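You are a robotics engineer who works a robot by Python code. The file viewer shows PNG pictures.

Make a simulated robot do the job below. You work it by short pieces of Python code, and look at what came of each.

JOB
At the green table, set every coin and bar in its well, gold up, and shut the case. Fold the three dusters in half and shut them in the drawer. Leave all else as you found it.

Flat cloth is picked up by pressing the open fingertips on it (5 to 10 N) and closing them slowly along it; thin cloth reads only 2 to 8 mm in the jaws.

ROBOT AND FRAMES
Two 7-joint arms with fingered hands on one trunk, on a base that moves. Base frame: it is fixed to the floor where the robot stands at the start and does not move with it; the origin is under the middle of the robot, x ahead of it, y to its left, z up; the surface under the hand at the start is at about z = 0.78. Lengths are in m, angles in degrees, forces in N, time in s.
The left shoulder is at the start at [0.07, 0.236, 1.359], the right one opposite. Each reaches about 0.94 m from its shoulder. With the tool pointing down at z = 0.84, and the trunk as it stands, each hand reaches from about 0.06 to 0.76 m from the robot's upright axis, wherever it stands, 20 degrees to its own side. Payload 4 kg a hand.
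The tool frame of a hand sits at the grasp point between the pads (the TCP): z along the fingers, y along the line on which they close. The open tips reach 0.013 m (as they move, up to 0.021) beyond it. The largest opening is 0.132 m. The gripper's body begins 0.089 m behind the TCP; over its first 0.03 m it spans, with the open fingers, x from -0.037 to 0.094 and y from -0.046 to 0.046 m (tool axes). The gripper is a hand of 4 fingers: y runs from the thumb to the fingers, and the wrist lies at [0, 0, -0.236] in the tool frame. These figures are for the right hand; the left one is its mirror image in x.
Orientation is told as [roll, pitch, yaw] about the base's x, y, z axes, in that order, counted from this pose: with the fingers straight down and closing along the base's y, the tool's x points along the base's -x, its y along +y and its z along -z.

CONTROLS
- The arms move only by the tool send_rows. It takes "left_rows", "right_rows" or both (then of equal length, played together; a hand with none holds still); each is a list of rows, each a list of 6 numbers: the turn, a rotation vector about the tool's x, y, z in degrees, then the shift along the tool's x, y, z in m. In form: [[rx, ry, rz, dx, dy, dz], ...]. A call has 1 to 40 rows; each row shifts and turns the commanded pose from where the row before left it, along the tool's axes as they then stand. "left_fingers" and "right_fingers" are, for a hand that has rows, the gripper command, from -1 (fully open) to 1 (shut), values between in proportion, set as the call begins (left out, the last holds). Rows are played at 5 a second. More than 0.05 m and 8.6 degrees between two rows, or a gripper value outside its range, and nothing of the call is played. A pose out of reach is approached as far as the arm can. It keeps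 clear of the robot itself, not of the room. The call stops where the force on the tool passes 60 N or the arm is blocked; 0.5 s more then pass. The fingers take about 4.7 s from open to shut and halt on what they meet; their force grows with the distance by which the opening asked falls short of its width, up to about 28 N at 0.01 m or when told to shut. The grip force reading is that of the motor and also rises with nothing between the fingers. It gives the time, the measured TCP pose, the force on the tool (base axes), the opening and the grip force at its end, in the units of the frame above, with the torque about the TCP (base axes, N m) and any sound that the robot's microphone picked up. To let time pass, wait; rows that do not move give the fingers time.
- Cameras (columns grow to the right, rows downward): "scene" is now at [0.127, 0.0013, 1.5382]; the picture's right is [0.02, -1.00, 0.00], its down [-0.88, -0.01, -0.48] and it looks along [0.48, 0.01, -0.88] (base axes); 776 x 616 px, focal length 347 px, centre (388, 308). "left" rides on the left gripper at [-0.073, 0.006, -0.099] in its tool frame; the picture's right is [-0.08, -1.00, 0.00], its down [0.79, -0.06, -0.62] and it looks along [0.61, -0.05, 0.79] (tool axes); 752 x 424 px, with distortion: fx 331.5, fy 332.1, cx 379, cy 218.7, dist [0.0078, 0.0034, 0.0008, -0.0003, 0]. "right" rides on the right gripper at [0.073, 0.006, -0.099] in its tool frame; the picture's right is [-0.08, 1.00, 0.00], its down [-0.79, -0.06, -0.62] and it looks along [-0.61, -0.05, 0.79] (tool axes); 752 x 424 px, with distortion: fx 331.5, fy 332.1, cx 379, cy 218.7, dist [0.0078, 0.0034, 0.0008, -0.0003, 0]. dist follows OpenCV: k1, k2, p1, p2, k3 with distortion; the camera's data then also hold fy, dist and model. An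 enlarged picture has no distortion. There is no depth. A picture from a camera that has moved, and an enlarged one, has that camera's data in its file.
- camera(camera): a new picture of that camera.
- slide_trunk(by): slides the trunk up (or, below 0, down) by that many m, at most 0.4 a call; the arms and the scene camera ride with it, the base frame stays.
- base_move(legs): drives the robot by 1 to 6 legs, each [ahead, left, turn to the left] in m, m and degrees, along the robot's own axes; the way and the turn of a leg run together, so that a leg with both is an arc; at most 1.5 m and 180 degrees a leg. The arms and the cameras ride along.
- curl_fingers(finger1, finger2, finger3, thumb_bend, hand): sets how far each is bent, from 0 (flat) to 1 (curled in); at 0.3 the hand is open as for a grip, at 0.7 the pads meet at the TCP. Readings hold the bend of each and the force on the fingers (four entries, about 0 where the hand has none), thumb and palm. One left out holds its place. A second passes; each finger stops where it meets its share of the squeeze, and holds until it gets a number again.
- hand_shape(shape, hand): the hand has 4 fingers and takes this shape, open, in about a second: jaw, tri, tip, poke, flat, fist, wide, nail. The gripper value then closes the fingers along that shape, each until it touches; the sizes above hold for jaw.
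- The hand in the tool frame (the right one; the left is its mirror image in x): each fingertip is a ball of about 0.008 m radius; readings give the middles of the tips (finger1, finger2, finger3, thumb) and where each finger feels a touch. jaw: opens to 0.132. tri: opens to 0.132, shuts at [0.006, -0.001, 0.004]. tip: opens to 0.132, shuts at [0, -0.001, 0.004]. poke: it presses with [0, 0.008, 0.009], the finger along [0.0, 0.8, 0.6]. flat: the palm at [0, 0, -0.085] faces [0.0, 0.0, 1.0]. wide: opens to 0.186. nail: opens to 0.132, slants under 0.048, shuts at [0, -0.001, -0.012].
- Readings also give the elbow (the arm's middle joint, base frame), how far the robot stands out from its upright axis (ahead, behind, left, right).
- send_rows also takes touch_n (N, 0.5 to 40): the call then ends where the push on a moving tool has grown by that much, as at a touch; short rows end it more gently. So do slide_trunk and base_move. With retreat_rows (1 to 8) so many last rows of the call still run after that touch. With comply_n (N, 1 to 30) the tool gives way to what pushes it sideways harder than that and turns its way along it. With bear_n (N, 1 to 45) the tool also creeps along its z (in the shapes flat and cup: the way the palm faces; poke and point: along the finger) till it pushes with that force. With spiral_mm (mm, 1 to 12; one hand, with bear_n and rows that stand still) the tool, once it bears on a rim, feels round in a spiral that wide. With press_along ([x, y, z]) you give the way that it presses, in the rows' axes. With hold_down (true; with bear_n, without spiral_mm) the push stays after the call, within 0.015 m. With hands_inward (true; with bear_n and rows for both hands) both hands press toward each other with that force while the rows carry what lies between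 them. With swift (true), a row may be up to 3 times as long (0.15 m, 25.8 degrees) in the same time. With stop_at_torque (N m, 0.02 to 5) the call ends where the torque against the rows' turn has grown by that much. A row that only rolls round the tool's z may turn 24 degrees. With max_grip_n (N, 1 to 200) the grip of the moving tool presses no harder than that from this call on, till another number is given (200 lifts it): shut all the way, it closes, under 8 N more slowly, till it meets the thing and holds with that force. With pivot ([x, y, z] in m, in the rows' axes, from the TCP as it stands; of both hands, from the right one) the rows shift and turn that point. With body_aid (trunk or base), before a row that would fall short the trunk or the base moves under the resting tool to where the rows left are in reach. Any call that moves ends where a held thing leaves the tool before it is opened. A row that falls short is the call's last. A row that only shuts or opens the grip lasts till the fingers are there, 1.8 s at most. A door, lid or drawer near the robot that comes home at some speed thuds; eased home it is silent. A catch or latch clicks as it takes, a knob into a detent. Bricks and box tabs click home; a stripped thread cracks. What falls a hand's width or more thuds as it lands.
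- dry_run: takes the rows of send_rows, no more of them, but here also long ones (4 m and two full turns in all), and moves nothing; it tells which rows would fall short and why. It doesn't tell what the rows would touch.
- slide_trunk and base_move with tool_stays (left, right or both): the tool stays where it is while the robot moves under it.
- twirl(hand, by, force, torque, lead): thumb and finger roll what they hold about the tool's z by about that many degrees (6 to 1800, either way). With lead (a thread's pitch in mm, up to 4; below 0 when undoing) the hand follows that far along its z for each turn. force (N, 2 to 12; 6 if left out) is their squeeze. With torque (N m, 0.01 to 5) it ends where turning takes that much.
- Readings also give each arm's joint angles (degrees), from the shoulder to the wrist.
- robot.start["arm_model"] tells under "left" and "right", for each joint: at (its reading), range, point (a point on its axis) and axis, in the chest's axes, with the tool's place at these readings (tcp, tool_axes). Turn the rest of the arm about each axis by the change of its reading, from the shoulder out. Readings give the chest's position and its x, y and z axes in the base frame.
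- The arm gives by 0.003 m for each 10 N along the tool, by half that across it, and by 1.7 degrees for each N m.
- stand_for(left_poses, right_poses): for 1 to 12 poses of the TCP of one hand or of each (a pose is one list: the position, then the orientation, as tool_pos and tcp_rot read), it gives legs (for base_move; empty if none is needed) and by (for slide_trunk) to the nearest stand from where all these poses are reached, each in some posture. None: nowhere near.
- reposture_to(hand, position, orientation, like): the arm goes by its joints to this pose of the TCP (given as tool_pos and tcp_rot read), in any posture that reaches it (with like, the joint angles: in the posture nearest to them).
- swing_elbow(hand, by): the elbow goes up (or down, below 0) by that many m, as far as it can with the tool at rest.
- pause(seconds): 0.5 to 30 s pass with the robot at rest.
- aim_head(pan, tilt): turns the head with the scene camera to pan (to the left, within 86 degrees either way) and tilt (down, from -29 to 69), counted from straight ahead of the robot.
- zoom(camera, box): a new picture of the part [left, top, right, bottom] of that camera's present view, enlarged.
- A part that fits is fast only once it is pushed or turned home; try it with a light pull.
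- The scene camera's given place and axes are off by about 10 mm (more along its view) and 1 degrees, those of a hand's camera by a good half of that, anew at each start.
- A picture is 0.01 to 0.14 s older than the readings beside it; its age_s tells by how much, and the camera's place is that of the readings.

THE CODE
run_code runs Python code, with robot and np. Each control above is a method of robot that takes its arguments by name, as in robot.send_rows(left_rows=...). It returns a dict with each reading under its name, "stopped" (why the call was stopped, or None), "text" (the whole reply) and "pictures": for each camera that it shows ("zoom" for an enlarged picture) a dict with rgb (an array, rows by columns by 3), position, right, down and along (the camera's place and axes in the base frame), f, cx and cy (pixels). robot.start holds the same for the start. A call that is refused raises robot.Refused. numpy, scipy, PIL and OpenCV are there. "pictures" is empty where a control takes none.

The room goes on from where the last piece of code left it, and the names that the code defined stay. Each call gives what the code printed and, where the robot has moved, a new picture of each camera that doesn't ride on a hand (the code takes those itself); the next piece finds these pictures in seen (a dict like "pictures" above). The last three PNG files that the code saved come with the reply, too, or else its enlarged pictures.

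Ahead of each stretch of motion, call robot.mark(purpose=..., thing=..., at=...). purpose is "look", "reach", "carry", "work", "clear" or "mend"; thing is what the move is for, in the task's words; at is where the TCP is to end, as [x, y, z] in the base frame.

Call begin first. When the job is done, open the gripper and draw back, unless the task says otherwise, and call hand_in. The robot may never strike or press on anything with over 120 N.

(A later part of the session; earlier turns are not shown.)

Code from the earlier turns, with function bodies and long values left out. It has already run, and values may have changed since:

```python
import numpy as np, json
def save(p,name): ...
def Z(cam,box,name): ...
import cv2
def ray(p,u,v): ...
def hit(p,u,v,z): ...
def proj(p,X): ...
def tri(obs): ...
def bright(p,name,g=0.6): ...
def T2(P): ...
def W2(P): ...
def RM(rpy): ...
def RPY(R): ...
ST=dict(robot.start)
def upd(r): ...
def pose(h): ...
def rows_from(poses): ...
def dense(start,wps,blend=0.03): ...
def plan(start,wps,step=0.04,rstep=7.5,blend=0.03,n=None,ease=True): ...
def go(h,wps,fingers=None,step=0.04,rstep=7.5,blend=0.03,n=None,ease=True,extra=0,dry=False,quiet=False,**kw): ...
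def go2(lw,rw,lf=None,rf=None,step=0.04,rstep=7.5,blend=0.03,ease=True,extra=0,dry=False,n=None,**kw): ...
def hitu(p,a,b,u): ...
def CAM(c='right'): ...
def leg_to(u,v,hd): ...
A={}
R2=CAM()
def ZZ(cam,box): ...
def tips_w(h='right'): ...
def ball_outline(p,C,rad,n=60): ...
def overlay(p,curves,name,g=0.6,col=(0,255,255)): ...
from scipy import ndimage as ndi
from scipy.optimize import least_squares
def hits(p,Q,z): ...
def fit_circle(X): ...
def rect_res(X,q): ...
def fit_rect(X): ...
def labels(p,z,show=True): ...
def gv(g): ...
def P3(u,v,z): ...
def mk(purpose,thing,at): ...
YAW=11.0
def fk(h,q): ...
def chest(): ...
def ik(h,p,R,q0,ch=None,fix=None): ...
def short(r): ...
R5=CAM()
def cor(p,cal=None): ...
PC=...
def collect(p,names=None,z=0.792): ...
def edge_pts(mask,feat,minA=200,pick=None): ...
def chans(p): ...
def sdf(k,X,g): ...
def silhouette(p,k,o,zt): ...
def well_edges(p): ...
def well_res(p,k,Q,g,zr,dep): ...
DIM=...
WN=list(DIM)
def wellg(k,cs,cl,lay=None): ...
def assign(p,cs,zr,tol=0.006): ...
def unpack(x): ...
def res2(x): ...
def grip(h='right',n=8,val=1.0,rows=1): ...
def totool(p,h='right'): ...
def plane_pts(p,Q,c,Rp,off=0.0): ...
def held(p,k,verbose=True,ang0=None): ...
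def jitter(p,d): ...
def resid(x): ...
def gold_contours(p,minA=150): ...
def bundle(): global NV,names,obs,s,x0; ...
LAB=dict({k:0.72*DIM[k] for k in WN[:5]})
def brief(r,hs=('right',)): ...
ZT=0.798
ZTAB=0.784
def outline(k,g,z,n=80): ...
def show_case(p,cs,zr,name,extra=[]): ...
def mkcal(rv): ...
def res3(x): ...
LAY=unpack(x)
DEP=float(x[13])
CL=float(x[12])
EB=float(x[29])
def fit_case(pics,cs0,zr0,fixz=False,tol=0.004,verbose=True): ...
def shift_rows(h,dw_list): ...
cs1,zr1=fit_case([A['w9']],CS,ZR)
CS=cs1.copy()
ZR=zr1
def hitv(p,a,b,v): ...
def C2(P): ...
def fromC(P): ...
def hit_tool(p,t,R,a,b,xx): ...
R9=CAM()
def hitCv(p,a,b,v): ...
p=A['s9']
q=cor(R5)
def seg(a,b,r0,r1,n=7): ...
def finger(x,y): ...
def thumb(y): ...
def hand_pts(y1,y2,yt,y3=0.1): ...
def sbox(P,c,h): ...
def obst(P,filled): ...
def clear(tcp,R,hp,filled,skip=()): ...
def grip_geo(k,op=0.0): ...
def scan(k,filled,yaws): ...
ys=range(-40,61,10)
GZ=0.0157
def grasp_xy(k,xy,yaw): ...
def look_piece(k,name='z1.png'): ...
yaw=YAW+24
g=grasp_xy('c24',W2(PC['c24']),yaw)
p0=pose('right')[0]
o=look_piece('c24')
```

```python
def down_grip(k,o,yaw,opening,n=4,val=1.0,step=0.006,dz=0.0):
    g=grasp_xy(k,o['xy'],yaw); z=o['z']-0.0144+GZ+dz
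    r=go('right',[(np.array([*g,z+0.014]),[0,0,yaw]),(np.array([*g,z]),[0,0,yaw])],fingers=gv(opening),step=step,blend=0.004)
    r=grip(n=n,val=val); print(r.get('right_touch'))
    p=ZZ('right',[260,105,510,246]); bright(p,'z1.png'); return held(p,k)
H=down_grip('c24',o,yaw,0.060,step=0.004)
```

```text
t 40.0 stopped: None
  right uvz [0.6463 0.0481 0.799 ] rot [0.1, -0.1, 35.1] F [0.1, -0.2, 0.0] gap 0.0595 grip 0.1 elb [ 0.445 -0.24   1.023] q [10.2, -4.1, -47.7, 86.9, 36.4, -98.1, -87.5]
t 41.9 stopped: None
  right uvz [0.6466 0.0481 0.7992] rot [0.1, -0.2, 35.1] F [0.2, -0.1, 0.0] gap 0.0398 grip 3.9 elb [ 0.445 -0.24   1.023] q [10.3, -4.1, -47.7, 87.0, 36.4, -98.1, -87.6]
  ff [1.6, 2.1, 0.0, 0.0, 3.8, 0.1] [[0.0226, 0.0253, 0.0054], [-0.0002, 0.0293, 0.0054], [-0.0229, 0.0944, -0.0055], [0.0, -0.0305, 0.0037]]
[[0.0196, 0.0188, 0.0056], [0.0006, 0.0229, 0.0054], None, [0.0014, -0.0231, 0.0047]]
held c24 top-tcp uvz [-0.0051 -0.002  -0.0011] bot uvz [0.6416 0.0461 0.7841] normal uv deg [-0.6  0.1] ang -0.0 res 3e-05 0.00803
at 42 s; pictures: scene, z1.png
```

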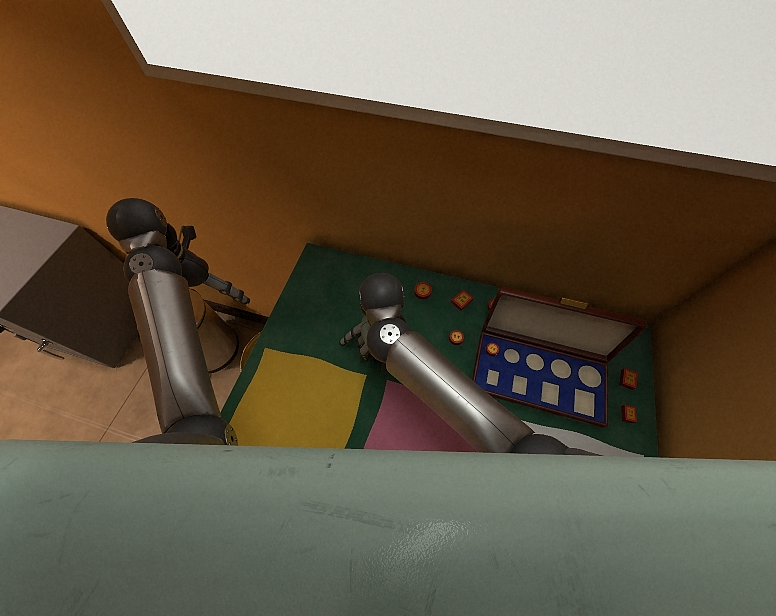

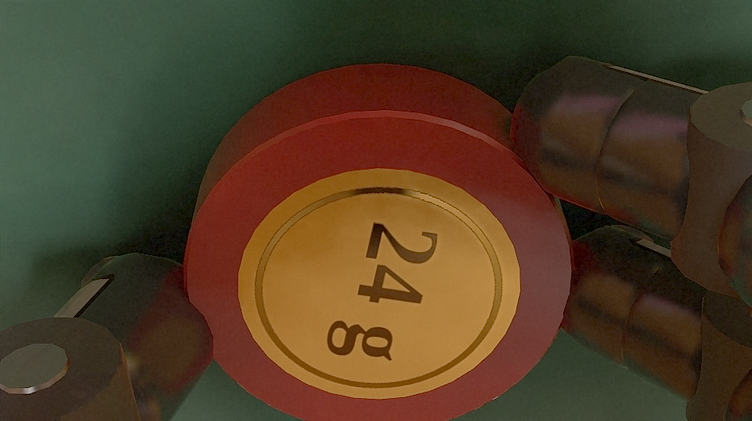

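```python
def sim(h,wps,**kw):
    q=np.array(ST[h+'_joint angles']); els=[]
    for p,R in plan(pose(h),wps,0.02,4,0.025)[1:]:
        q,e,el=ik(h,p,R,q); els.append(el)
    els=np.array(els); return np.round(q),np.round(els[-1],3),'min v',els[:,1].min().round(3)
def well_pt(k,z,cs=None): return np.array([*wellg(k,CS if cs is None else cs,CL)[:2],z])
def carry_wps(k,H,yaw,via=(),hz=0.007):
    p0,R=pose('right'); Rn=RM([0,0,yaw]); off=Rn@R.T@(H['bot']-p0); tgt=well_pt(k,ZR+hz)-off
    pre=tgt+W2([-0.012,0,0]); pre[2]=0.85
    return [(np.array([p0[0],p0[1],0.848]),None)]+list(via)+[(pre,[0,0,yaw]),(tgt,[0,0,yaw])],well_pt(k,ZR-0.001)-off
def look_place(k,name='z1.png'):
    global H,cs1,zr1
    ph_=ZZ('right',[260,105,510,246]); pw=ZZ('right',[130,0,640,288]); H=held(ph_,k)
    cs1,zr1=fit_case([pw,ph_],CS,ZR)
    d=well_pt(k,zr1,cs1)-H['bot']; print('to well',T2(d),'dang',(round((np.degrees(cs1[2])-H['ang']+90)%180-90,2) if k[0]=='b' else ''))
    show_case(ph_,cs1,zr1,name); bright(pw,'z2.png',0.55); return d
wps,end=carry_wps('c24',H,yaw); print(sim('right',wps)); print(short(go('right',wps,dry=True)))
```

```text
(array([  -9.,    9.,   13.,  108.,   44., -105., -154.]), array([ 0.373, -0.37 ,  1.016]), 'min v', np.float64(-0.396))
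every row is in reach
at 42 s; pictures: scene
```

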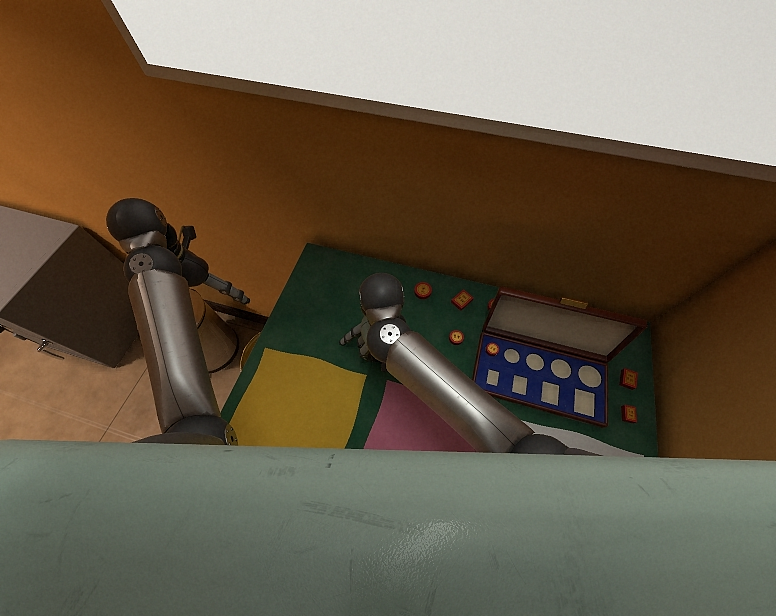

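```python
mk('carry','24 g coin',end)
r=go('right',wps,step=0.03,blend=0.025); print(r['right_finger forces'])
d=look_place('c24')
```

```text
t 46.1 stopped: None
  right uvz [ 0.7131 -0.3979  0.8232] rot [0.0, 0.4, 34.7] F [0.3, -0.4, -0.2] gap 0.0398 grip 4.6 elb [ 0.37  -0.362  1.015] q [-8.8, 7.0, 15.3, 108.4, 36.9, -104.8, -148.9]
[1.4, 2.2, 0.0, 0.1, 3.7, 0.1]
held c24 top-tcp uvz [-0.0054 -0.0019 -0.0005] bot uvz [ 0.7076 -0.4     0.8087] normal uv deg [0.3 0.8] ang 0.0 res 2e-05 0.00704
case [['b20'], ['c16']] [ 0.7056 -0.1862] 11.66 0.8006 res 2e-05
to well [ 0.0005 -0.0011 -0.0082] dang
at 46 s; pictures: scene, z1.png, z2.png
```

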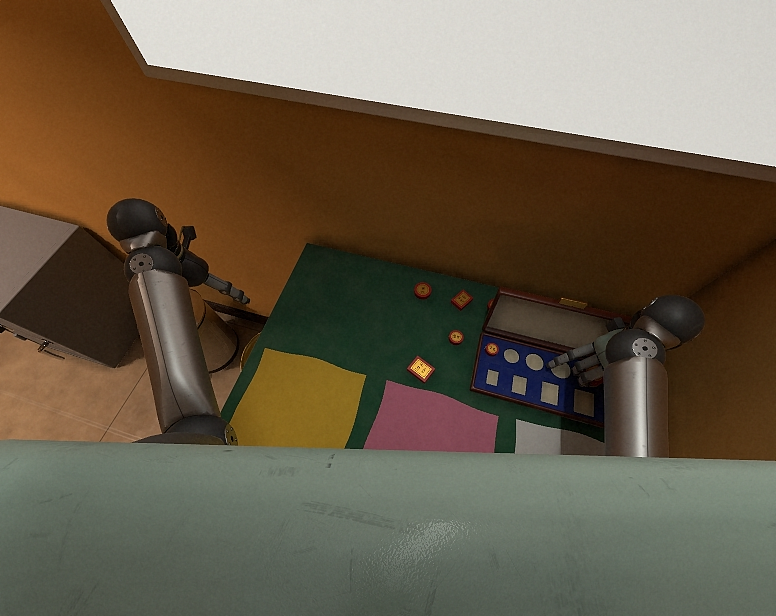

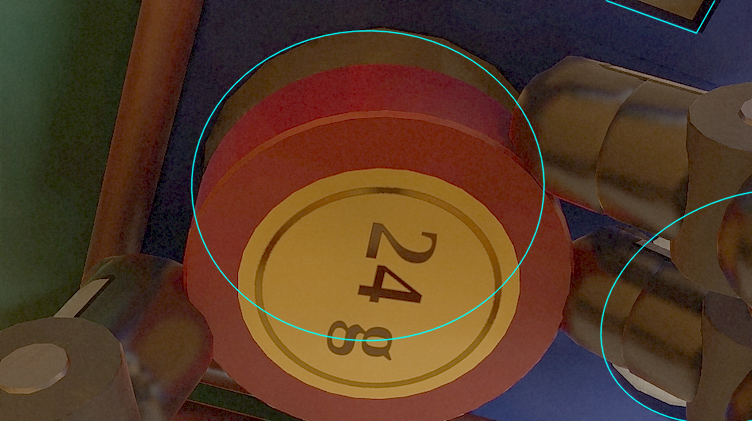

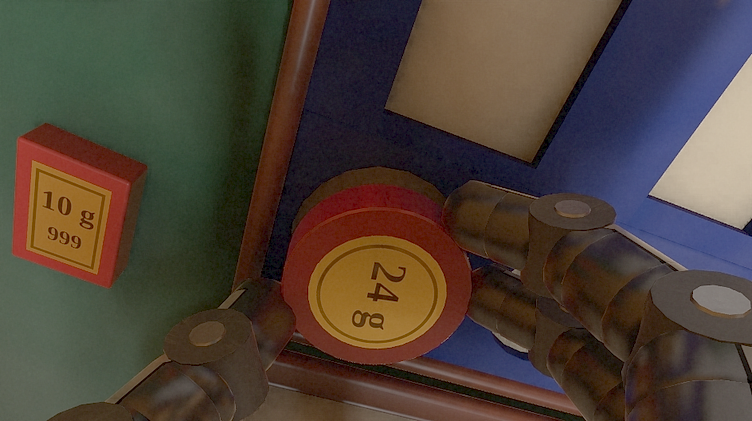

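```python
FILLED=['c2']
def hand_mask(q,Hh=None,k=None):
    t,R=pose('right'); ft=np.array(ST['right_fingertips']); hp,nf=hand_pts(ft[0,1],ft[1,1],ft[3,1],ft[2,1]); M=np.zeros(q['rgb'].shape[:2],np.uint8)
    for x_,y_,z_,r_ in hp[:nf]:
        C=t+R@np.array([x_,y_,z_])
        if (C-q['position'])@q['along']>0.025: cv2.fillPoly(M,[np.clip(ball_outline(q,C,r_+0.0018,24),-5e3,5e3).astype(np.int32)],1)
    if Hh is not None:
        g=[0,0,DIM[k]+0.001] if k[0]=='c' else [0,0,0,DIM[k][0]+0.001,DIM[k][1]+0.001]
        P=np.vstack([outline(k,g,0),outline(k,g,-0.0142)])@Hh['R'].T+Hh['top']; cv2.fillPoly(M,[cv2.convexHull(proj(q,P).astype(np.int32))],1)
    for f_ in FILLED:
        g=wellg(f_,CS,0.001); P=np.vstack([outline(f_,g,ZR),outline(f_,g,ZR+0.011)])
        if ((P-q['position'])@q['along']).min()>0.02: cv2.fillPoly(M,[cv2.convexHull(np.clip(proj(q,P),-5e3,5e3).astype(np.int32))],1)
    return M
def well_samples(k,cs,n=90):
    g=wellg(k,cs,CL)
    if k[0]=='c':
        t=np.linspace(0,2*np.pi,n,endpoint=False); N=np.stack([np.cos(t),np.sin(t)],1); return np.array(g[:2])+N*g[2]/2,N
    c,s_=np.cos(g[2]),np.sin(g[2]); e1,e2=np.array([c,s_]),np.array([-s_,c]); P=[];N=[]
    for a,b,la,lb in [(e1,e2,g[3],g[4]),(-e1,e2,g[3],g[4]),(e2,e1,g[4],g[3]),(-e2,e1,g[4],g[3])]:
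        for t in np.linspace(-0.44,0.44,n//4): P.append(np.array(g[:2])+a*la/2+b*lb*t); N.append(a)
    return np.array(P),np.array(N)
def search_edges(q,cs,zr,rng,M):
    a=cv2.GaussianBlur(np.asarray(q['rgb']).astype(np.float32),(0,0),1.3); Rr,G,Bb=a[...,0],a[...,1],a[...,2]; F=(Rr+G)/2-0.8*Bb; Hh,Ww=F.shape; out=[]
    for k in WN:
        if k in FILLED: continue
        P,N=well_samples(k,cs); far=np.sum((P-q['position'][:2])*N,1)>0; z=np.where(far,zr-DEP,zr); s_=np.linspace(-rng,rng,41)
        X=np.concatenate([P[:,None,:]+N[:,None,:]*s_[None,:,None],np.broadcast_to(z[:,None,None],(len(P),41,1))],2)
        if ((X.reshape(-1,3)-q['position'])@q['along']).min()<0.02: continue
        U=proj(q,X.reshape(-1,3)).reshape(len(P),41,2); sm=lambda I,U_: ndi.map_coordinates(I,[U_[...,1],U_[...,0]],order=1,mode='nearest')
        f=sm(F,U); d=-np.gradient(f,axis=1); d[sm(M.astype(np.float32),U)>0]=0; Q=[]
        for i in range(len(P)):
            j=int(np.argmax(d[i]))
            if j<2 or j>38 or d[i,j]<=0: continue
            w=np.clip(d[i]-0.5*d[i,j],0,None); lab_,_=ndi.label(w>0); w=w*(lab_==lab_[j]); u=(U[i]*w[:,None]).sum(0)/w.sum()
            n_=U[i,-1]-U[i,0]; n_/=np.linalg.norm(n_)
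            if not(5<u[0]<Ww-6 and 5<u[1]<Hh-6): continue
            ui,uo=u-4*n_,u+4*n_
            if M[int(ui[1]),int(ui[0])] or M[int(uo[1]),int(uo[0])]: continue
            ri,gi,bi=a[int(ui[1]),int(ui[0])]; ro,go_,bo=a[int(uo[1]),int(uo[0])]
            if gi>bi*1.02 and gi>0.55*ri and bo>0.95*go_ and (ri+gi)>1.25*(ro+go_): Q.append(u)
        if len(Q)>=6: out.append((k,np.array(Q)))
    return out
def fit_case2(pics,Hh=None,k=None,cs0=None,zr0=None,verbose=True):
    cs0=CS if cs0 is None else cs0; zr0=ZR if zr0 is None else zr0; x=np.array([*cs0,zr0]); qs=[cor(p) for p in pics]; Ms=[hand_mask(q,Hh,k) for q in qs]
    for rng,fs in ((0.004,8e-4),(0.002,2e-4),(0.0015,1.5e-4)):
        ob_=[(q,search_edges(q,x[:3],x[3],rng,M)) for q,M in zip(qs,Ms)]
        def f(x): return np.concatenate([well_res(q,k_,Q,wellg(k_,x[:3],CL),x[3],DEP)-EB/q['f'] for q,oo in ob_ for k_,Q in oo]+[[(x[3]-zr0)*0.1,(x[2]-cs0[2])*0.02]])
        s_=least_squares(f,x,loss='cauchy',f_scale=fs,x_scale=1e-3); x=s_.x
    if verbose: print('case',[[(k_,len(Q)) for k_,Q in oo] for _,oo in ob_],T2(x[:2]),round(np.degrees(x[2]),2),round(x[3],4),'res',np.median(np.abs(s_.fun)).round(5))
    return x[:3],x[3]
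def look_place(k,name='z1.png'):
    global H,cs1,zr1
    ph_=ZZ('right',[260,105,510,246]); pw=ZZ('right',[130,0,640,288]); H=held(ph_,k)
    cs1,zr1=fit_case2([pw,ph_],H,k)
    d=well_pt(k,zr1,cs1)-H['bot']; print('to well',T2(d),'dang',(round((np.degrees(cs1[2])-H['ang']+90)%180-90,2) if k[0]=='b' else ''))
    show_case(ph_,cs1,zr1,name); show_case(pw,cs1,zr1,'z2.png'); return d
d=look_place('c24')
```

```text
held c24 top-tcp uvz [-0.0054 -0.0019 -0.0005] bot uvz [ 0.7076 -0.4     0.8087] normal uv deg [0.3 0.8] ang -0.0 res 2e-05 0.00658
case [[('b20', 37), ('b50', 45)], []] [ 0.707 -0.186] 11.18 0.7997 res 3e-05
to well [ 0.0001 -0.0009 -0.009 ] dang
at 46 s; pictures: z1.png, z2.png
```

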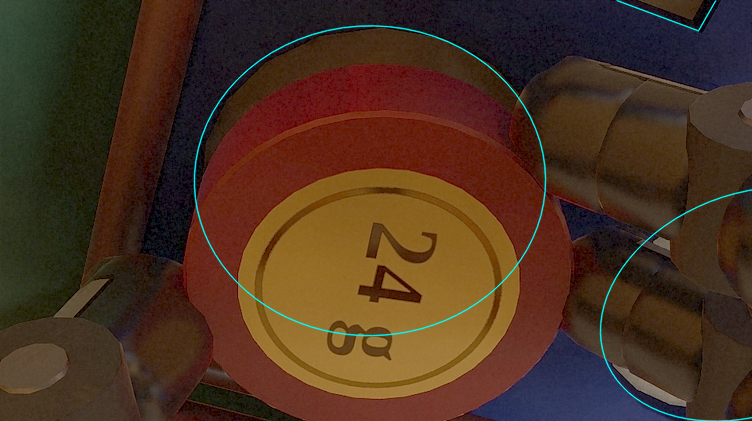

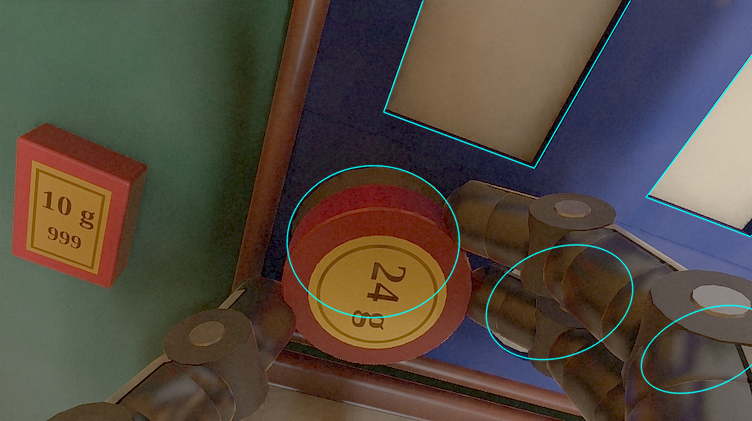

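```python
pz=ZZ('right',[310,100,450,179]); a=cv2.GaussianBlur(np.asarray(pz['rgb']).astype(np.float32),(0,0),1.5)
print(a[70,380],a[20,200],a[100,380],a[40,600],a[150,100])
q=cor(pz); g=wellg('c24',cs1,CL); pz2=dict(pz); pz2['rgb']=np.clip(a*4,0,255)
overlay(pz2,[proj(q,outline('c',g,zr1)),proj(q,outline('c',g,zr1-DEP))],'z1.png',0.7)
ph_=ZZ('right',[260,105,510,246]); a=cv2.GaussianBlur(np.asarray(ph_['rgb']).astype(np.float32),(0,0),1.3); print(a[35,380],a[22,380],a[60,290],a[48,280])
```

```text
[7.2578 3.7825 5.825 ] [6.5724 3.6784 7.782 ] [23.9303 10.3218  2.2122] [4.0331 4.1191 9.6116] [4.7333 2.963  5.9871]
[25.781  11.8129  3.4127] [5.7285 3.567  5.2083] [22.1387  9.4168  2.2164] [5.7259 3.2674 5.499 ]
at 46 s; pictures: z1.png
```

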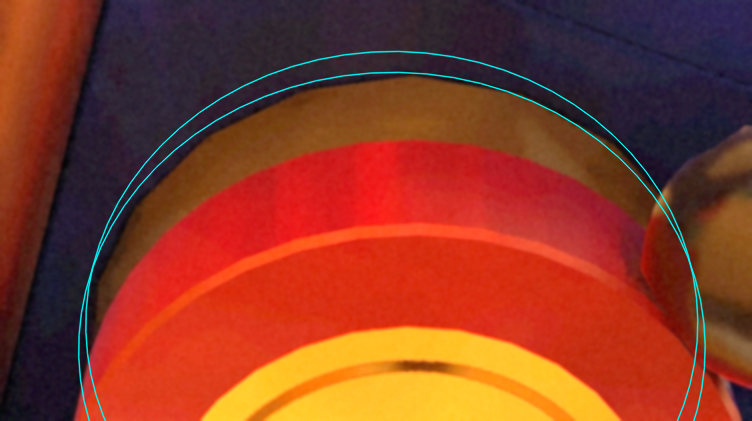

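```python
import inspect
def search_edges(q,cs,zr,rng,M,only=None):
    a=cv2.GaussianBlur(np.asarray(q['rgb']).astype(np.float32),(0,0),1.3); Rr,G,Bb=a[...,0],a[...,1],a[...,2]; F=(Rr+G)/2-0.8*Bb; Hh,Ww=F.shape; out=[]
    for k in WN:
        if k in FILLED or (only and k!=only): continue
        P,N=well_samples(k,cs,120); far=np.sum((P-q['position'][:2])*N,1)>0; z=np.where(far,zr-DEP,zr); s_=np.linspace(-rng,rng,41)
        X=np.concatenate([P[:,None,:]+N[:,None,:]*s_[None,:,None],np.broadcast_to(z[:,None,None],(len(P),41,1))],2)
        if ((X.reshape(-1,3)-q['position'])@q['along']).min()<0.02: continue
        U=proj(q,X.reshape(-1,3)).reshape(len(P),41,2); sm=lambda I,U_: ndi.map_coordinates(I,[U_[...,1],U_[...,0]],order=1,mode='nearest')
        f=sm(F,U); d=-np.gradient(f,axis=1); d[sm(M.astype(np.float32),U)>0]=0; Q=[]
        for i in range(len(P)):
            j=int(np.argmax(d[i]))
            if j<2 or j>38 or d[i,j]<=0: continue
            w=np.clip(d[i]-0.5*d[i,j],0,None); lab_,_=ndi.label(w>0); w=w*(lab_==lab_[j]); u=(U[i]*w[:,None]).sum(0)/w.sum()
            n_=U[i,-1]-U[i,0]; n_/=np.linalg.norm(n_)
            if not(5<u[0]<Ww-6 and 5<u[1]<Hh-6): continue
            ui,uo=u-3*n_,u+3.5*n_
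            if M[int(ui[1]),int(ui[0])] or M[int(uo[1]),int(uo[0])]: continue
            ri,gi,bi=a[int(round(ui[1])),int(round(ui[0]))]; ro,go_,bo=a[int(round(uo[1])),int(round(uo[0]))]
            if gi>bi*1.02 and gi>0.3*ri and bo>0.85*go_ and (ri+gi)>1.25*(ro+go_): Q.append(u)
        if len(Q)>=6: out.append((k,np.array(Q)))
    return out
def look_place(k,name='z1.png'):
    global H,cs1,zr1,cs2
    ph_=ZZ('right',[260,105,510,246]); pw=ZZ('right',[130,0,640,288]); H=held(ph_,k)
    cs1,zr1=fit_case2([pw,ph_],H,k)
    print('to well (all)',T2(well_pt(k,zr1,cs1)-H['bot']))
    pz=ZZ('right',[300,95,470,191]); q=cor(pz); M=hand_mask(q,H,k); cs2=cs1.copy()
    for rng in (0.002,0.001):
        oo=search_edges(q,cs2,zr1,rng,M,only=k)
        if not oo: break
        Q=oo[0][1]; s_=least_squares(lambda x:np.concatenate([well_res(q,k,Q,wellg(k,[x[0],x[1],cs1[2]],CL),zr1,DEP)-EB/q['f'],(x-cs1[:2])*0.15]),cs2[:2],loss='cauchy',f_scale=2e-4,x_scale=1e-3); cs2[:2]=s_.x
    d=well_pt(k,zr1,cs2)-H['bot']; print('to well (own edge, n=%d)'%(len(oo[0][1]) if oo else 0),T2(d),'dang',(round((np.degrees(cs1[2])-H['ang']+90)%180-90,2) if k[0]=='b' else ''))
    pz2=dict(pz); a=cv2.GaussianBlur(np.asarray(pz['rgb']).astype(np.float32),(0,0),1.0); pz2['rgb']=np.clip(a*200/np.percentile(a,97),0,255)
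    g0=[0,0,DIM[k]] if k[0]=='c' else [0,0,0,*DIM[k]]
    overlay(pz2,[proj(q,outline(k,wellg(k,cs2,CL),zr1)),proj(q,outline(k,g0,-0.014)@H['R'].T+H['top'])],name,0.6); show_case(pw,cs1,zr1,'z2.png'); return d
d=look_place('c24')
```

```text
held c24 top-tcp uvz [-0.0054 -0.0019 -0.0005] bot uvz [ 0.7076 -0.4     0.8087] normal uv deg [0.3 0.9] ang 0.0 res 2e-05 0.00776
case [[('c24', 39), ('b20', 52), ('b50', 66)], [('c24', 41)]] [ 0.7066 -0.185 ] 11.45 0.7987 res 0.00012
to well (all) [ 0.0007  0.     -0.0101]
to well (own edge, n=41) [ 0.0006  0.0001 -0.0101] dang
at 46 s; pictures: z1.png, z2.png
```

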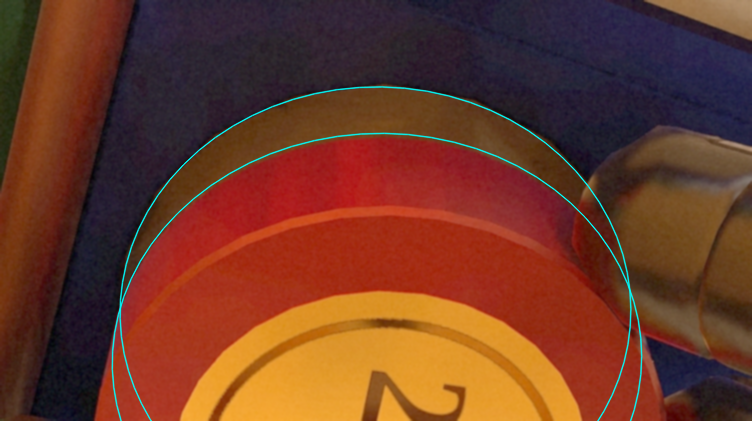

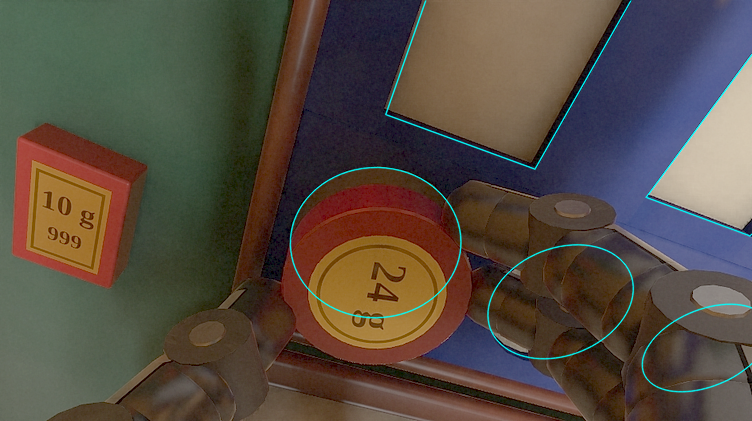

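```python
def lower(d,tn=1.5):
    h=-d[2]; n=max(1,int(np.ceil((h-0.002)/0.0025))); dl=[[d[0]/n,d[1]/n,-(h-0.002)/n]]*n+[[0,0,-0.0008]]*10
    r=upd(robot.send_rows(right_rows=shift_rows('right',dl),touch_n=tn)); brief(r); print(r['right_finger forces'],r.get('right_touch')); return r
r=lower(np.array([0.0,0.0,-0.009])); d=look_place('c24')
```

```text
t 47.4 stopped: stopped in row 4 (right hand): the force on the tool changed by as much as was asked; the commanded pose now lies on the row's line, as far along as the tool got
  right uvz [ 0.7126 -0.3983  0.8182] rot [-0.1, 0.4, 34.7] F [-0.3, -0.1, -0.1] gap 0.0398 grip 4.2 elb [ 0.368 -0.359  1.014] q [-8.9, 6.4, 15.6, 107.9, 36.7, -103.9, -149.2]
  !! stopped in row 4 (right hand): the force on the tool changed by as much as was asked; the commanded pose now lies on the row's line, as far along as the tool got
[1.5, 2.3, 0.0, 0.0, 3.8, 0.0] [[0.0205, 0.0196, 0.0046], [0.0003, 0.0226, 0.0049], None, [0.002, -0.0229, 0.0038]]
held c24 top-tcp uvz [-0.0054 -0.0019 -0.0003] bot uvz [ 0.7071 -0.4005  0.8039] normal uv deg [0.1 1. ] ang -0.0 res 2e-05 0.00838
case [[('b20', 48), ('b50', 67)], [('c24', 25), ('b50', 11)]] [ 0.7069 -0.1858] 11.24 0.7999 res 4e-05
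to well (all) [ 0.0007 -0.0003 -0.004 ]
to well (own edge, n=26) [ 0.0008  0.0006 -0.004 ] dang
at 47 s; pictures: scene, z1.png, z2.png
```

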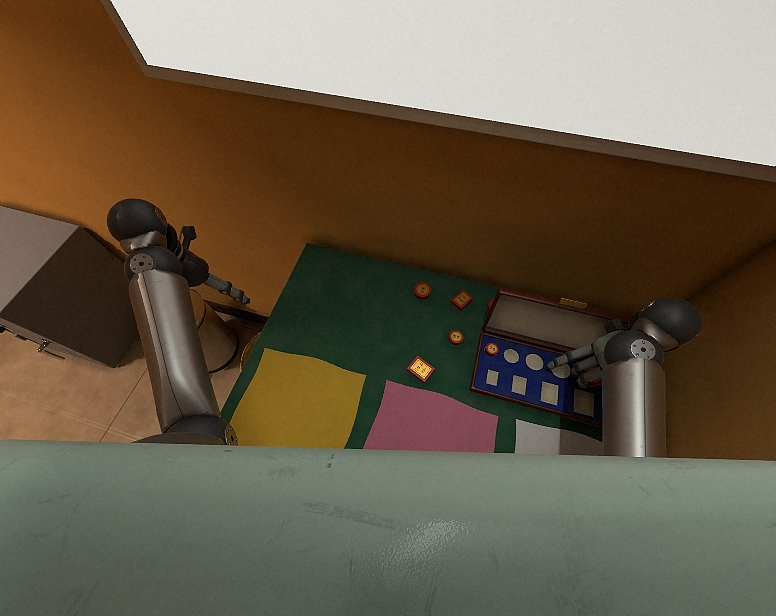

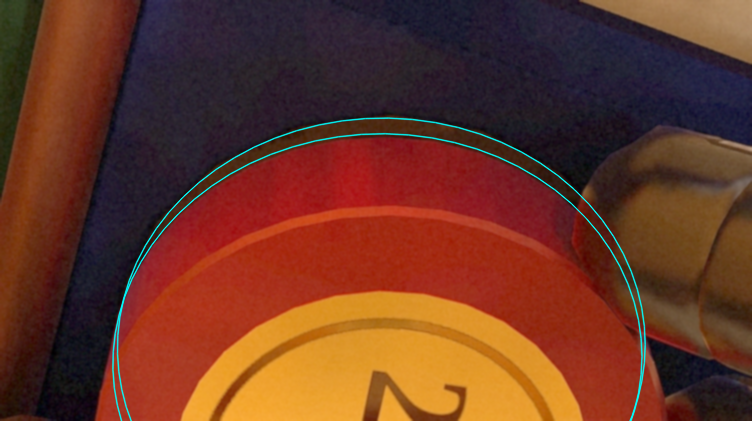

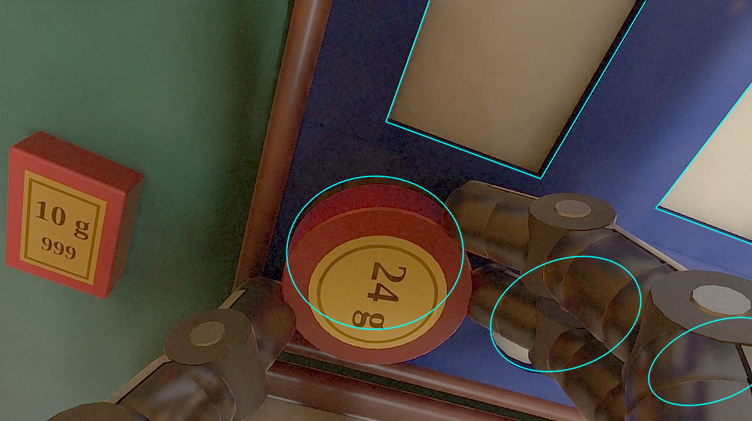

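```python
r=upd(robot.send_rows(right_rows=shift_rows('right',[W2([0.0005,0.0005,-0.0006])]+[[0,0,-0.0008]]*9),touch_n=2.0)); brief(r); print(r['right_finger forces'],r.get('right_touch'))
d=look_place('c24')
```

```text
t 48.4 stopped: stopped in row 2 (right hand): the force on the tool changed by as much as was asked; the commanded pose now lies on the row's line, as far along as the tool got
  right uvz [ 0.713  -0.3983  0.8182] rot [-0.1, 0.4, 34.7] F [-0.3, -0.1, 0.1] gap 0.0398 grip 4.0 elb [ 0.369 -0.359  1.014] q [-8.8, 6.4, 15.6, 107.8, 36.7, -103.9, -149.2]
  !! stopped in row 2 (right hand): the force on the tool changed by as much as was asked; the commanded pose now lies on the row's line, as far along as the tool got
[1.7, 2.2, 0.1, 0.0, 3.9, 0.1] [[0.02, 0.0188, 0.005], [0.001, 0.0234, 0.0049], None, [0.0019, -0.0232, 0.0039]]
held c24 top-tcp uvz [-0.0055 -0.002  -0.0003] bot uvz [ 0.7075 -0.4005  0.804 ] normal uv deg [0.1 1. ] ang 0.0 res 2e-05 0.00866
case [[('c24', 23), ('b20', 47), ('b50', 65)], [('c24', 27), ('b50', 9)]] [ 0.7068 -0.1858] 11.28 0.7998 res 6e-05
to well (all) [ 0.0003 -0.0002 -0.0041]
to well (own edge, n=26) [ 0.0004  0.0007 -0.0041] dang
at 48 s; pictures: scene, z1.png, z2.png
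```

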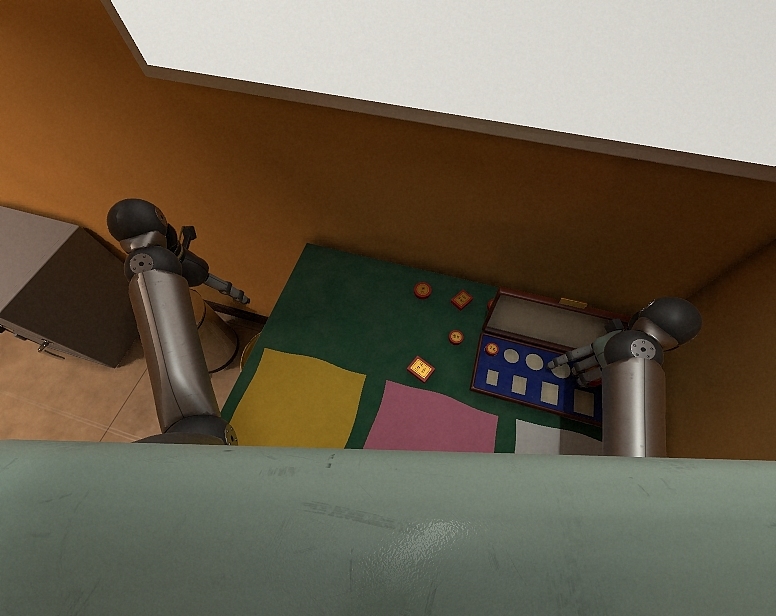

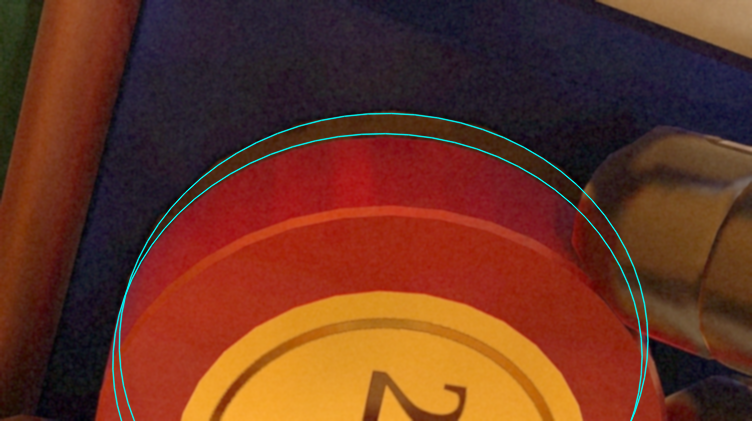

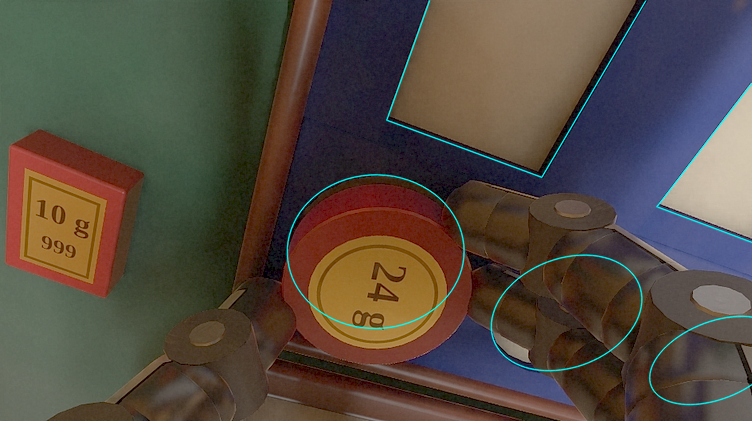

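```python
p0,R=pose('right'); yaw=YAW+35; Rn=RM([0,0,yaw]); c=H['bot']+np.array([d[0],d[1],0.0008])
r=go('right',[(c-Rn@R.T@(H['bot']-p0),[0,0,yaw])],rstep=4,extra=1)
d=look_place('c24')
```

```text
t 50.3 stopped: None
  right uvz [ 0.7129 -0.395   0.8186] rot [0.1, -0.1, 46.3] F [0.0, -0.1, -0.2] gap 0.0398 grip 4.4 elb [ 0.364 -0.335  1.011] q [-8.4, 1.8, 21.2, 109.1, 22.7, -102.8, -153.2]
held c24 top-tcp uvz [-0.0049 -0.0033 -0.0004] bot uvz [ 0.708  -0.3985  0.8042] normal uv deg [-0.2  0.6] ang 0.0 res 2e-05 0.00863
case [[('c16', 33), ('c24', 46), ('b20', 24), ('b50', 66)], [('c16', 13), ('c24', 46), ('b50', 12)]] [ 0.7051 -0.1859] 11.77 0.7995 res 0.00012
to well (all) [-0.     -0.0024 -0.0047]
to well (own edge, n=44) [-0.     -0.0023 -0.0047] dang
at 50 s; pictures: scene, z1.png, z2.png
```

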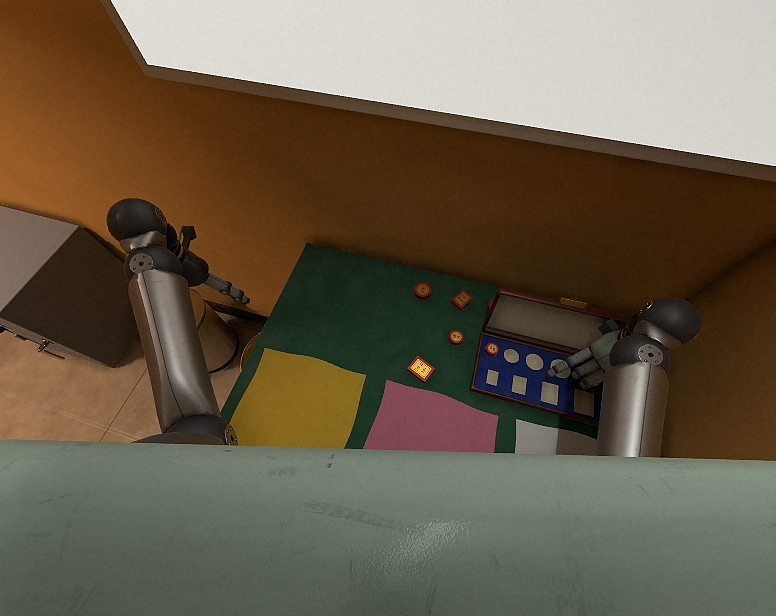

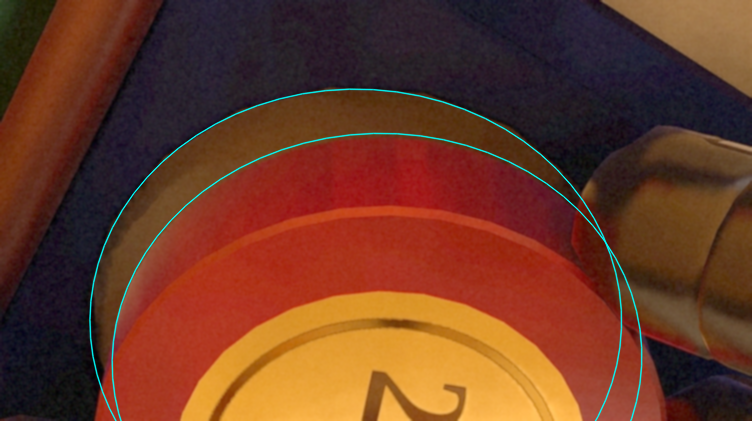

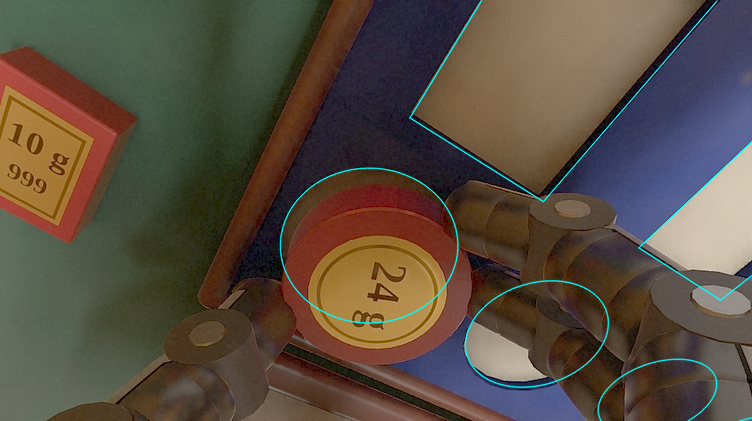

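```python
r=upd(robot.send_rows(right_rows=shift_rows('right',[[d[0],d[1],0],[0,0,-0.0004]]+[[0,0,-0.0008]]*10),touch_n=2.0)); brief(r); print(r['right_finger forces'],r.get('right_touch'))
d=look_place('c24')
```

```text
t 52.3 stopped: stopped in row 7 (right hand): the force on the tool changed by as much as was asked; the commanded pose now lies on the row's line, as far along as the tool got
  right uvz [ 0.7128 -0.3974  0.8158] rot [0.1, -0.1, 46.3] F [-0.1, -0.3, -0.2] gap 0.0398 grip 3.8 elb [ 0.364 -0.334  1.011] q [-8.3, 1.6, 21.7, 108.6, 22.5, -102.3, -153.6]
  !! stopped in row 7 (right hand): the force on the tool changed by as much as was asked; the commanded pose now lies on the row's line, as far along as the tool got
[1.7, 2.3, 0.0, 0.0, 3.9, 0.0] [[0.0193, 0.0185, 0.0052], [0.0011, 0.0232, 0.0049], None, [0.0023, -0.0232, 0.0049]]
held c24 top-tcp uvz [-0.0049 -0.0031 -0.0005] bot uvz [ 0.7079 -0.4007  0.8013] normal uv deg [-0.3  0.5] ang -0.0 res 2e-05 0.00899
case [[('c16', 34), ('b20', 18), ('b50', 59)], [('c16', 8), ('c24', 35), ('b50', 7)]] [ 0.7051 -0.1861] 11.74 0.7998 res 0.00011
to well (all) [-0.     -0.0004 -0.0015]
to well (own edge, n=34) [-0.     -0.0001 -0.0015] dang
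at 52 s; pictures: scene, z1.png, z2.png
```

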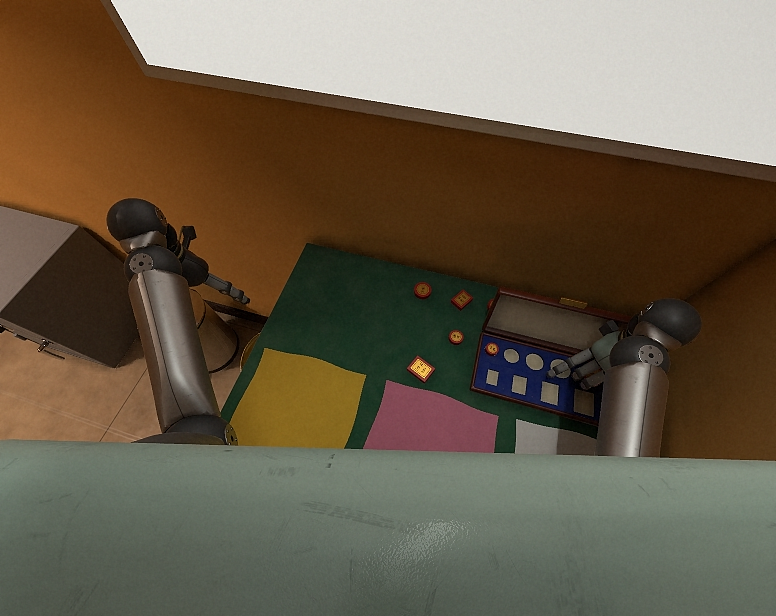

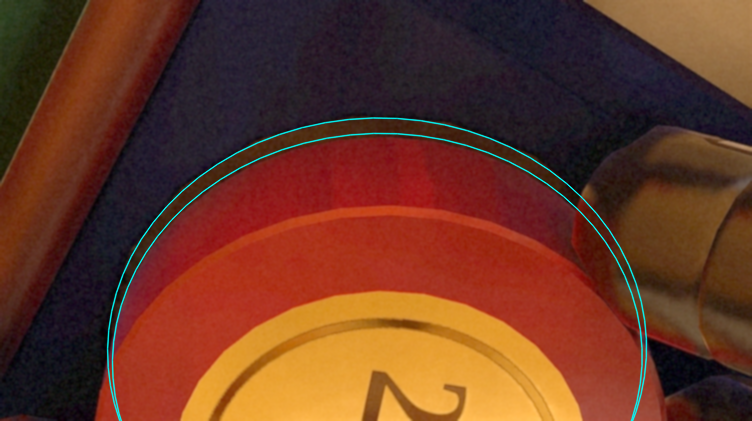

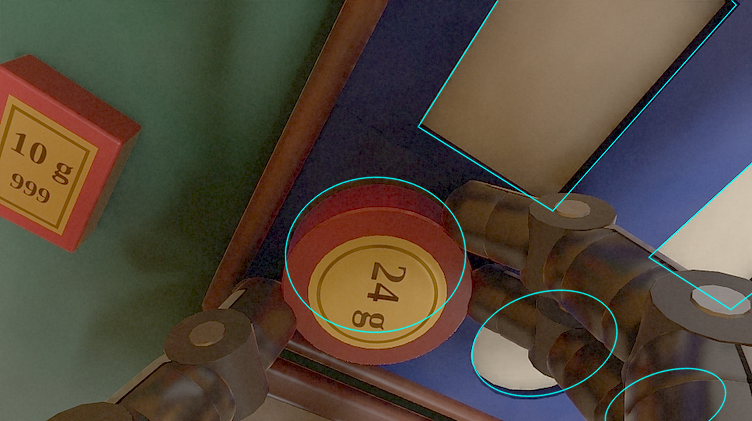

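```python
def release(k,gap,rows=2):
    global H
    mk('clear',NAME[k],pose('right')[0]+[0,0,0.035])
    r=upd(robot.send_rows(right_rows=[[0.]*6]*rows,right_fingers=gv(gap))); brief(r); print(r['right_finger forces'])
    p=ZZ('right',[260,95,510,236]); H=held(p,k); bright(p,'z1.png',0.45); e=well_pt(k,zr1,cs2)-H['bot']; print('well - piece',T2(e)); return e
NAME={k:(k[1:]+' g '+('coin' if k[0]=='c' else 'bar')) for k in WN}
e=release('c24',0.051)
```

```text
t 54.2 stopped: None
  right uvz [ 0.7122 -0.3951  0.8164] rot [0.2, -0.1, 46.4] F [-2.9, 4.3, 1.7] gap 0.0493 grip 0.0 elb [ 0.363 -0.333  1.011] q [-8.3, 1.5, 21.6, 108.8, 22.5, -102.5, -153.5]
[0.1, 0.0, 0.1, 0.0, 5.5, 0.0]
held c24 top-tcp uvz [-0.0052 -0.0054 -0.0062] bot uvz [ 0.7072 -0.4005  0.7962] normal uv deg [-0.9  0. ] ang -0.0 res 3e-05 0.00036
well - piece [ 0.0007 -0.0002  0.0035]
at 54 s; pictures: scene, z1.png
```

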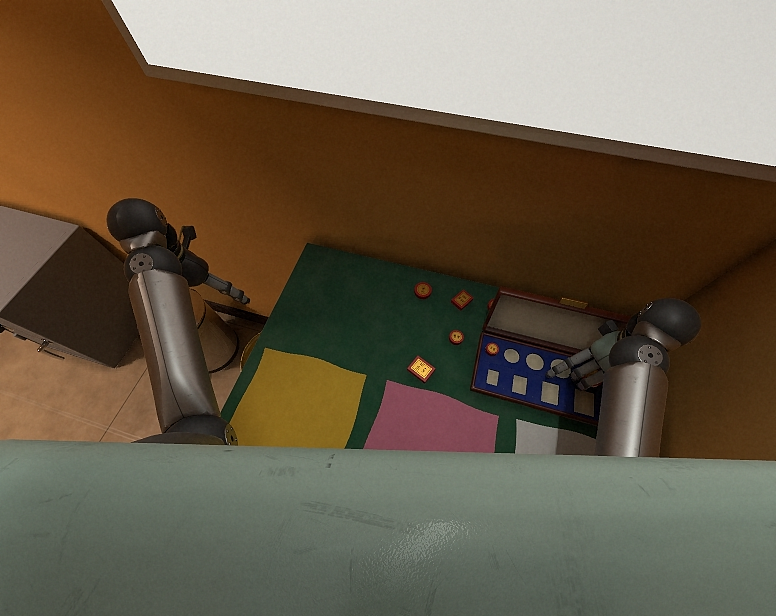

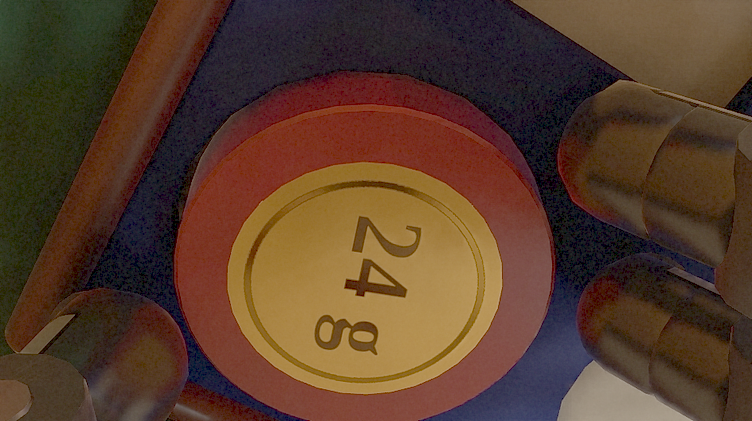

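```python
FILLED.append('c24')
def approach(k,yaw,opening,via=(),hz=0.826,lift=0.85):
    g=grasp_xy(k,W2(PC[k]),yaw); p0=pose('right')[0]; mk('reach',NAME[k],[*g,ZTAB+GZ])
    wps=[(np.array([p0[0],p0[1],lift]),None)]+list(via)+[(np.array([*g,lift]),[0,0,yaw]),(np.array([*g,hz]),[0,0,yaw])]
    t=short(go('right',wps,dry=True,step=0.035,blend=0.025))
    if 'every row' not in t: print(t); return None
    go('right',wps,step=0.035,blend=0.025,fingers=None if opening is None else gv(opening)); return look_piece(k)
yaw=YAW+18
o=approach('c16',yaw,None,via=[(P3(0.685,-0.34,0.855),[0,0,YAW+28]),(P3(0.70,-0.06,0.855),[0,0,yaw])])
```

```text
t 58.7 stopped: None
  right uvz [0.8293 0.0031 0.8253] rot [-0.3, 0.0, 28.9] F [0.0, -0.1, 0.2] gap 0.051 grip 0.0 elb [ 0.531 -0.199  1.064] q [25.9, -8.9, -21.4, 67.6, 17.4, -95.0, -87.1]
look c16 [0.8216 0.0008] ztop 0.7986 {'d': 0.0311, 'e': 0.0}
at 59 s; pictures: scene, z1.png
```

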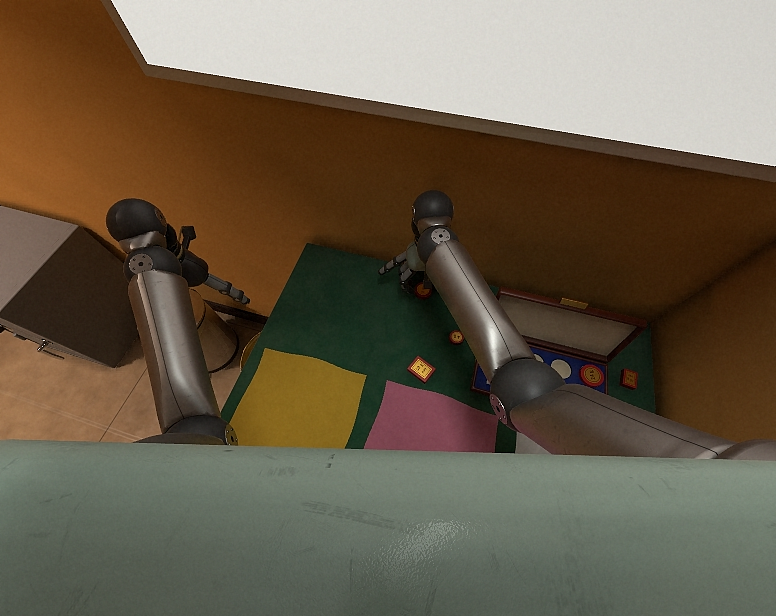

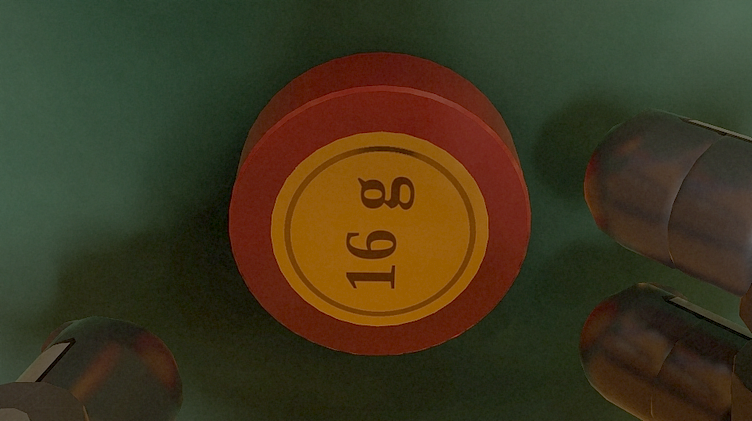

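```python
R10=CAM(); bright(R10,'z3.png',0.5)
H=down_grip('c16',o,yaw,0.054,step=0.008,dz=0.0005)
```

```text
t 59.9 stopped: None
  right uvz [0.8269 0.0039 0.801 ] rot [0.2, 0.1, 28.9] F [0.1, 0.2, 0.4] gap 0.053 grip 0.1 elb [ 0.528 -0.195  1.064] q [25.4, -9.8, -19.9, 64.0, 16.4, -91.1, -87.2]
t 61.8 stopped: None
  right uvz [0.827  0.0035 0.8008] rot [0.2, 0.1, 28.9] F [-0.1, -0.1, 0.2] gap 0.0345 grip 2.5 elb [ 0.527 -0.196  1.063] q [25.4, -9.7, -19.9, 64.1, 16.4, -91.1, -87.2]
  ff [1.2, 1.6, 0.0, 0.1, 3.0, 0.0] [[0.0234, 0.0194, 0.0047], [0.0, 0.0258, 0.0052], [-0.0232, 0.096, -0.007], [-0.0005, -0.0294, 0.0041]]
[[0.0192, 0.0141, 0.0057], [0.0005, 0.0197, 0.0052], None, [0.0008, -0.022, 0.0044]]
held c16 top-tcp uvz [-0.0046 -0.0028 -0.0026] bot uvz [0.8226 0.0007 0.7842] normal uv deg [-0.9  0.3] ang -0.0 res 4e-05 0.00337
at 62 s; pictures: scene, z3.png, z1.png
```

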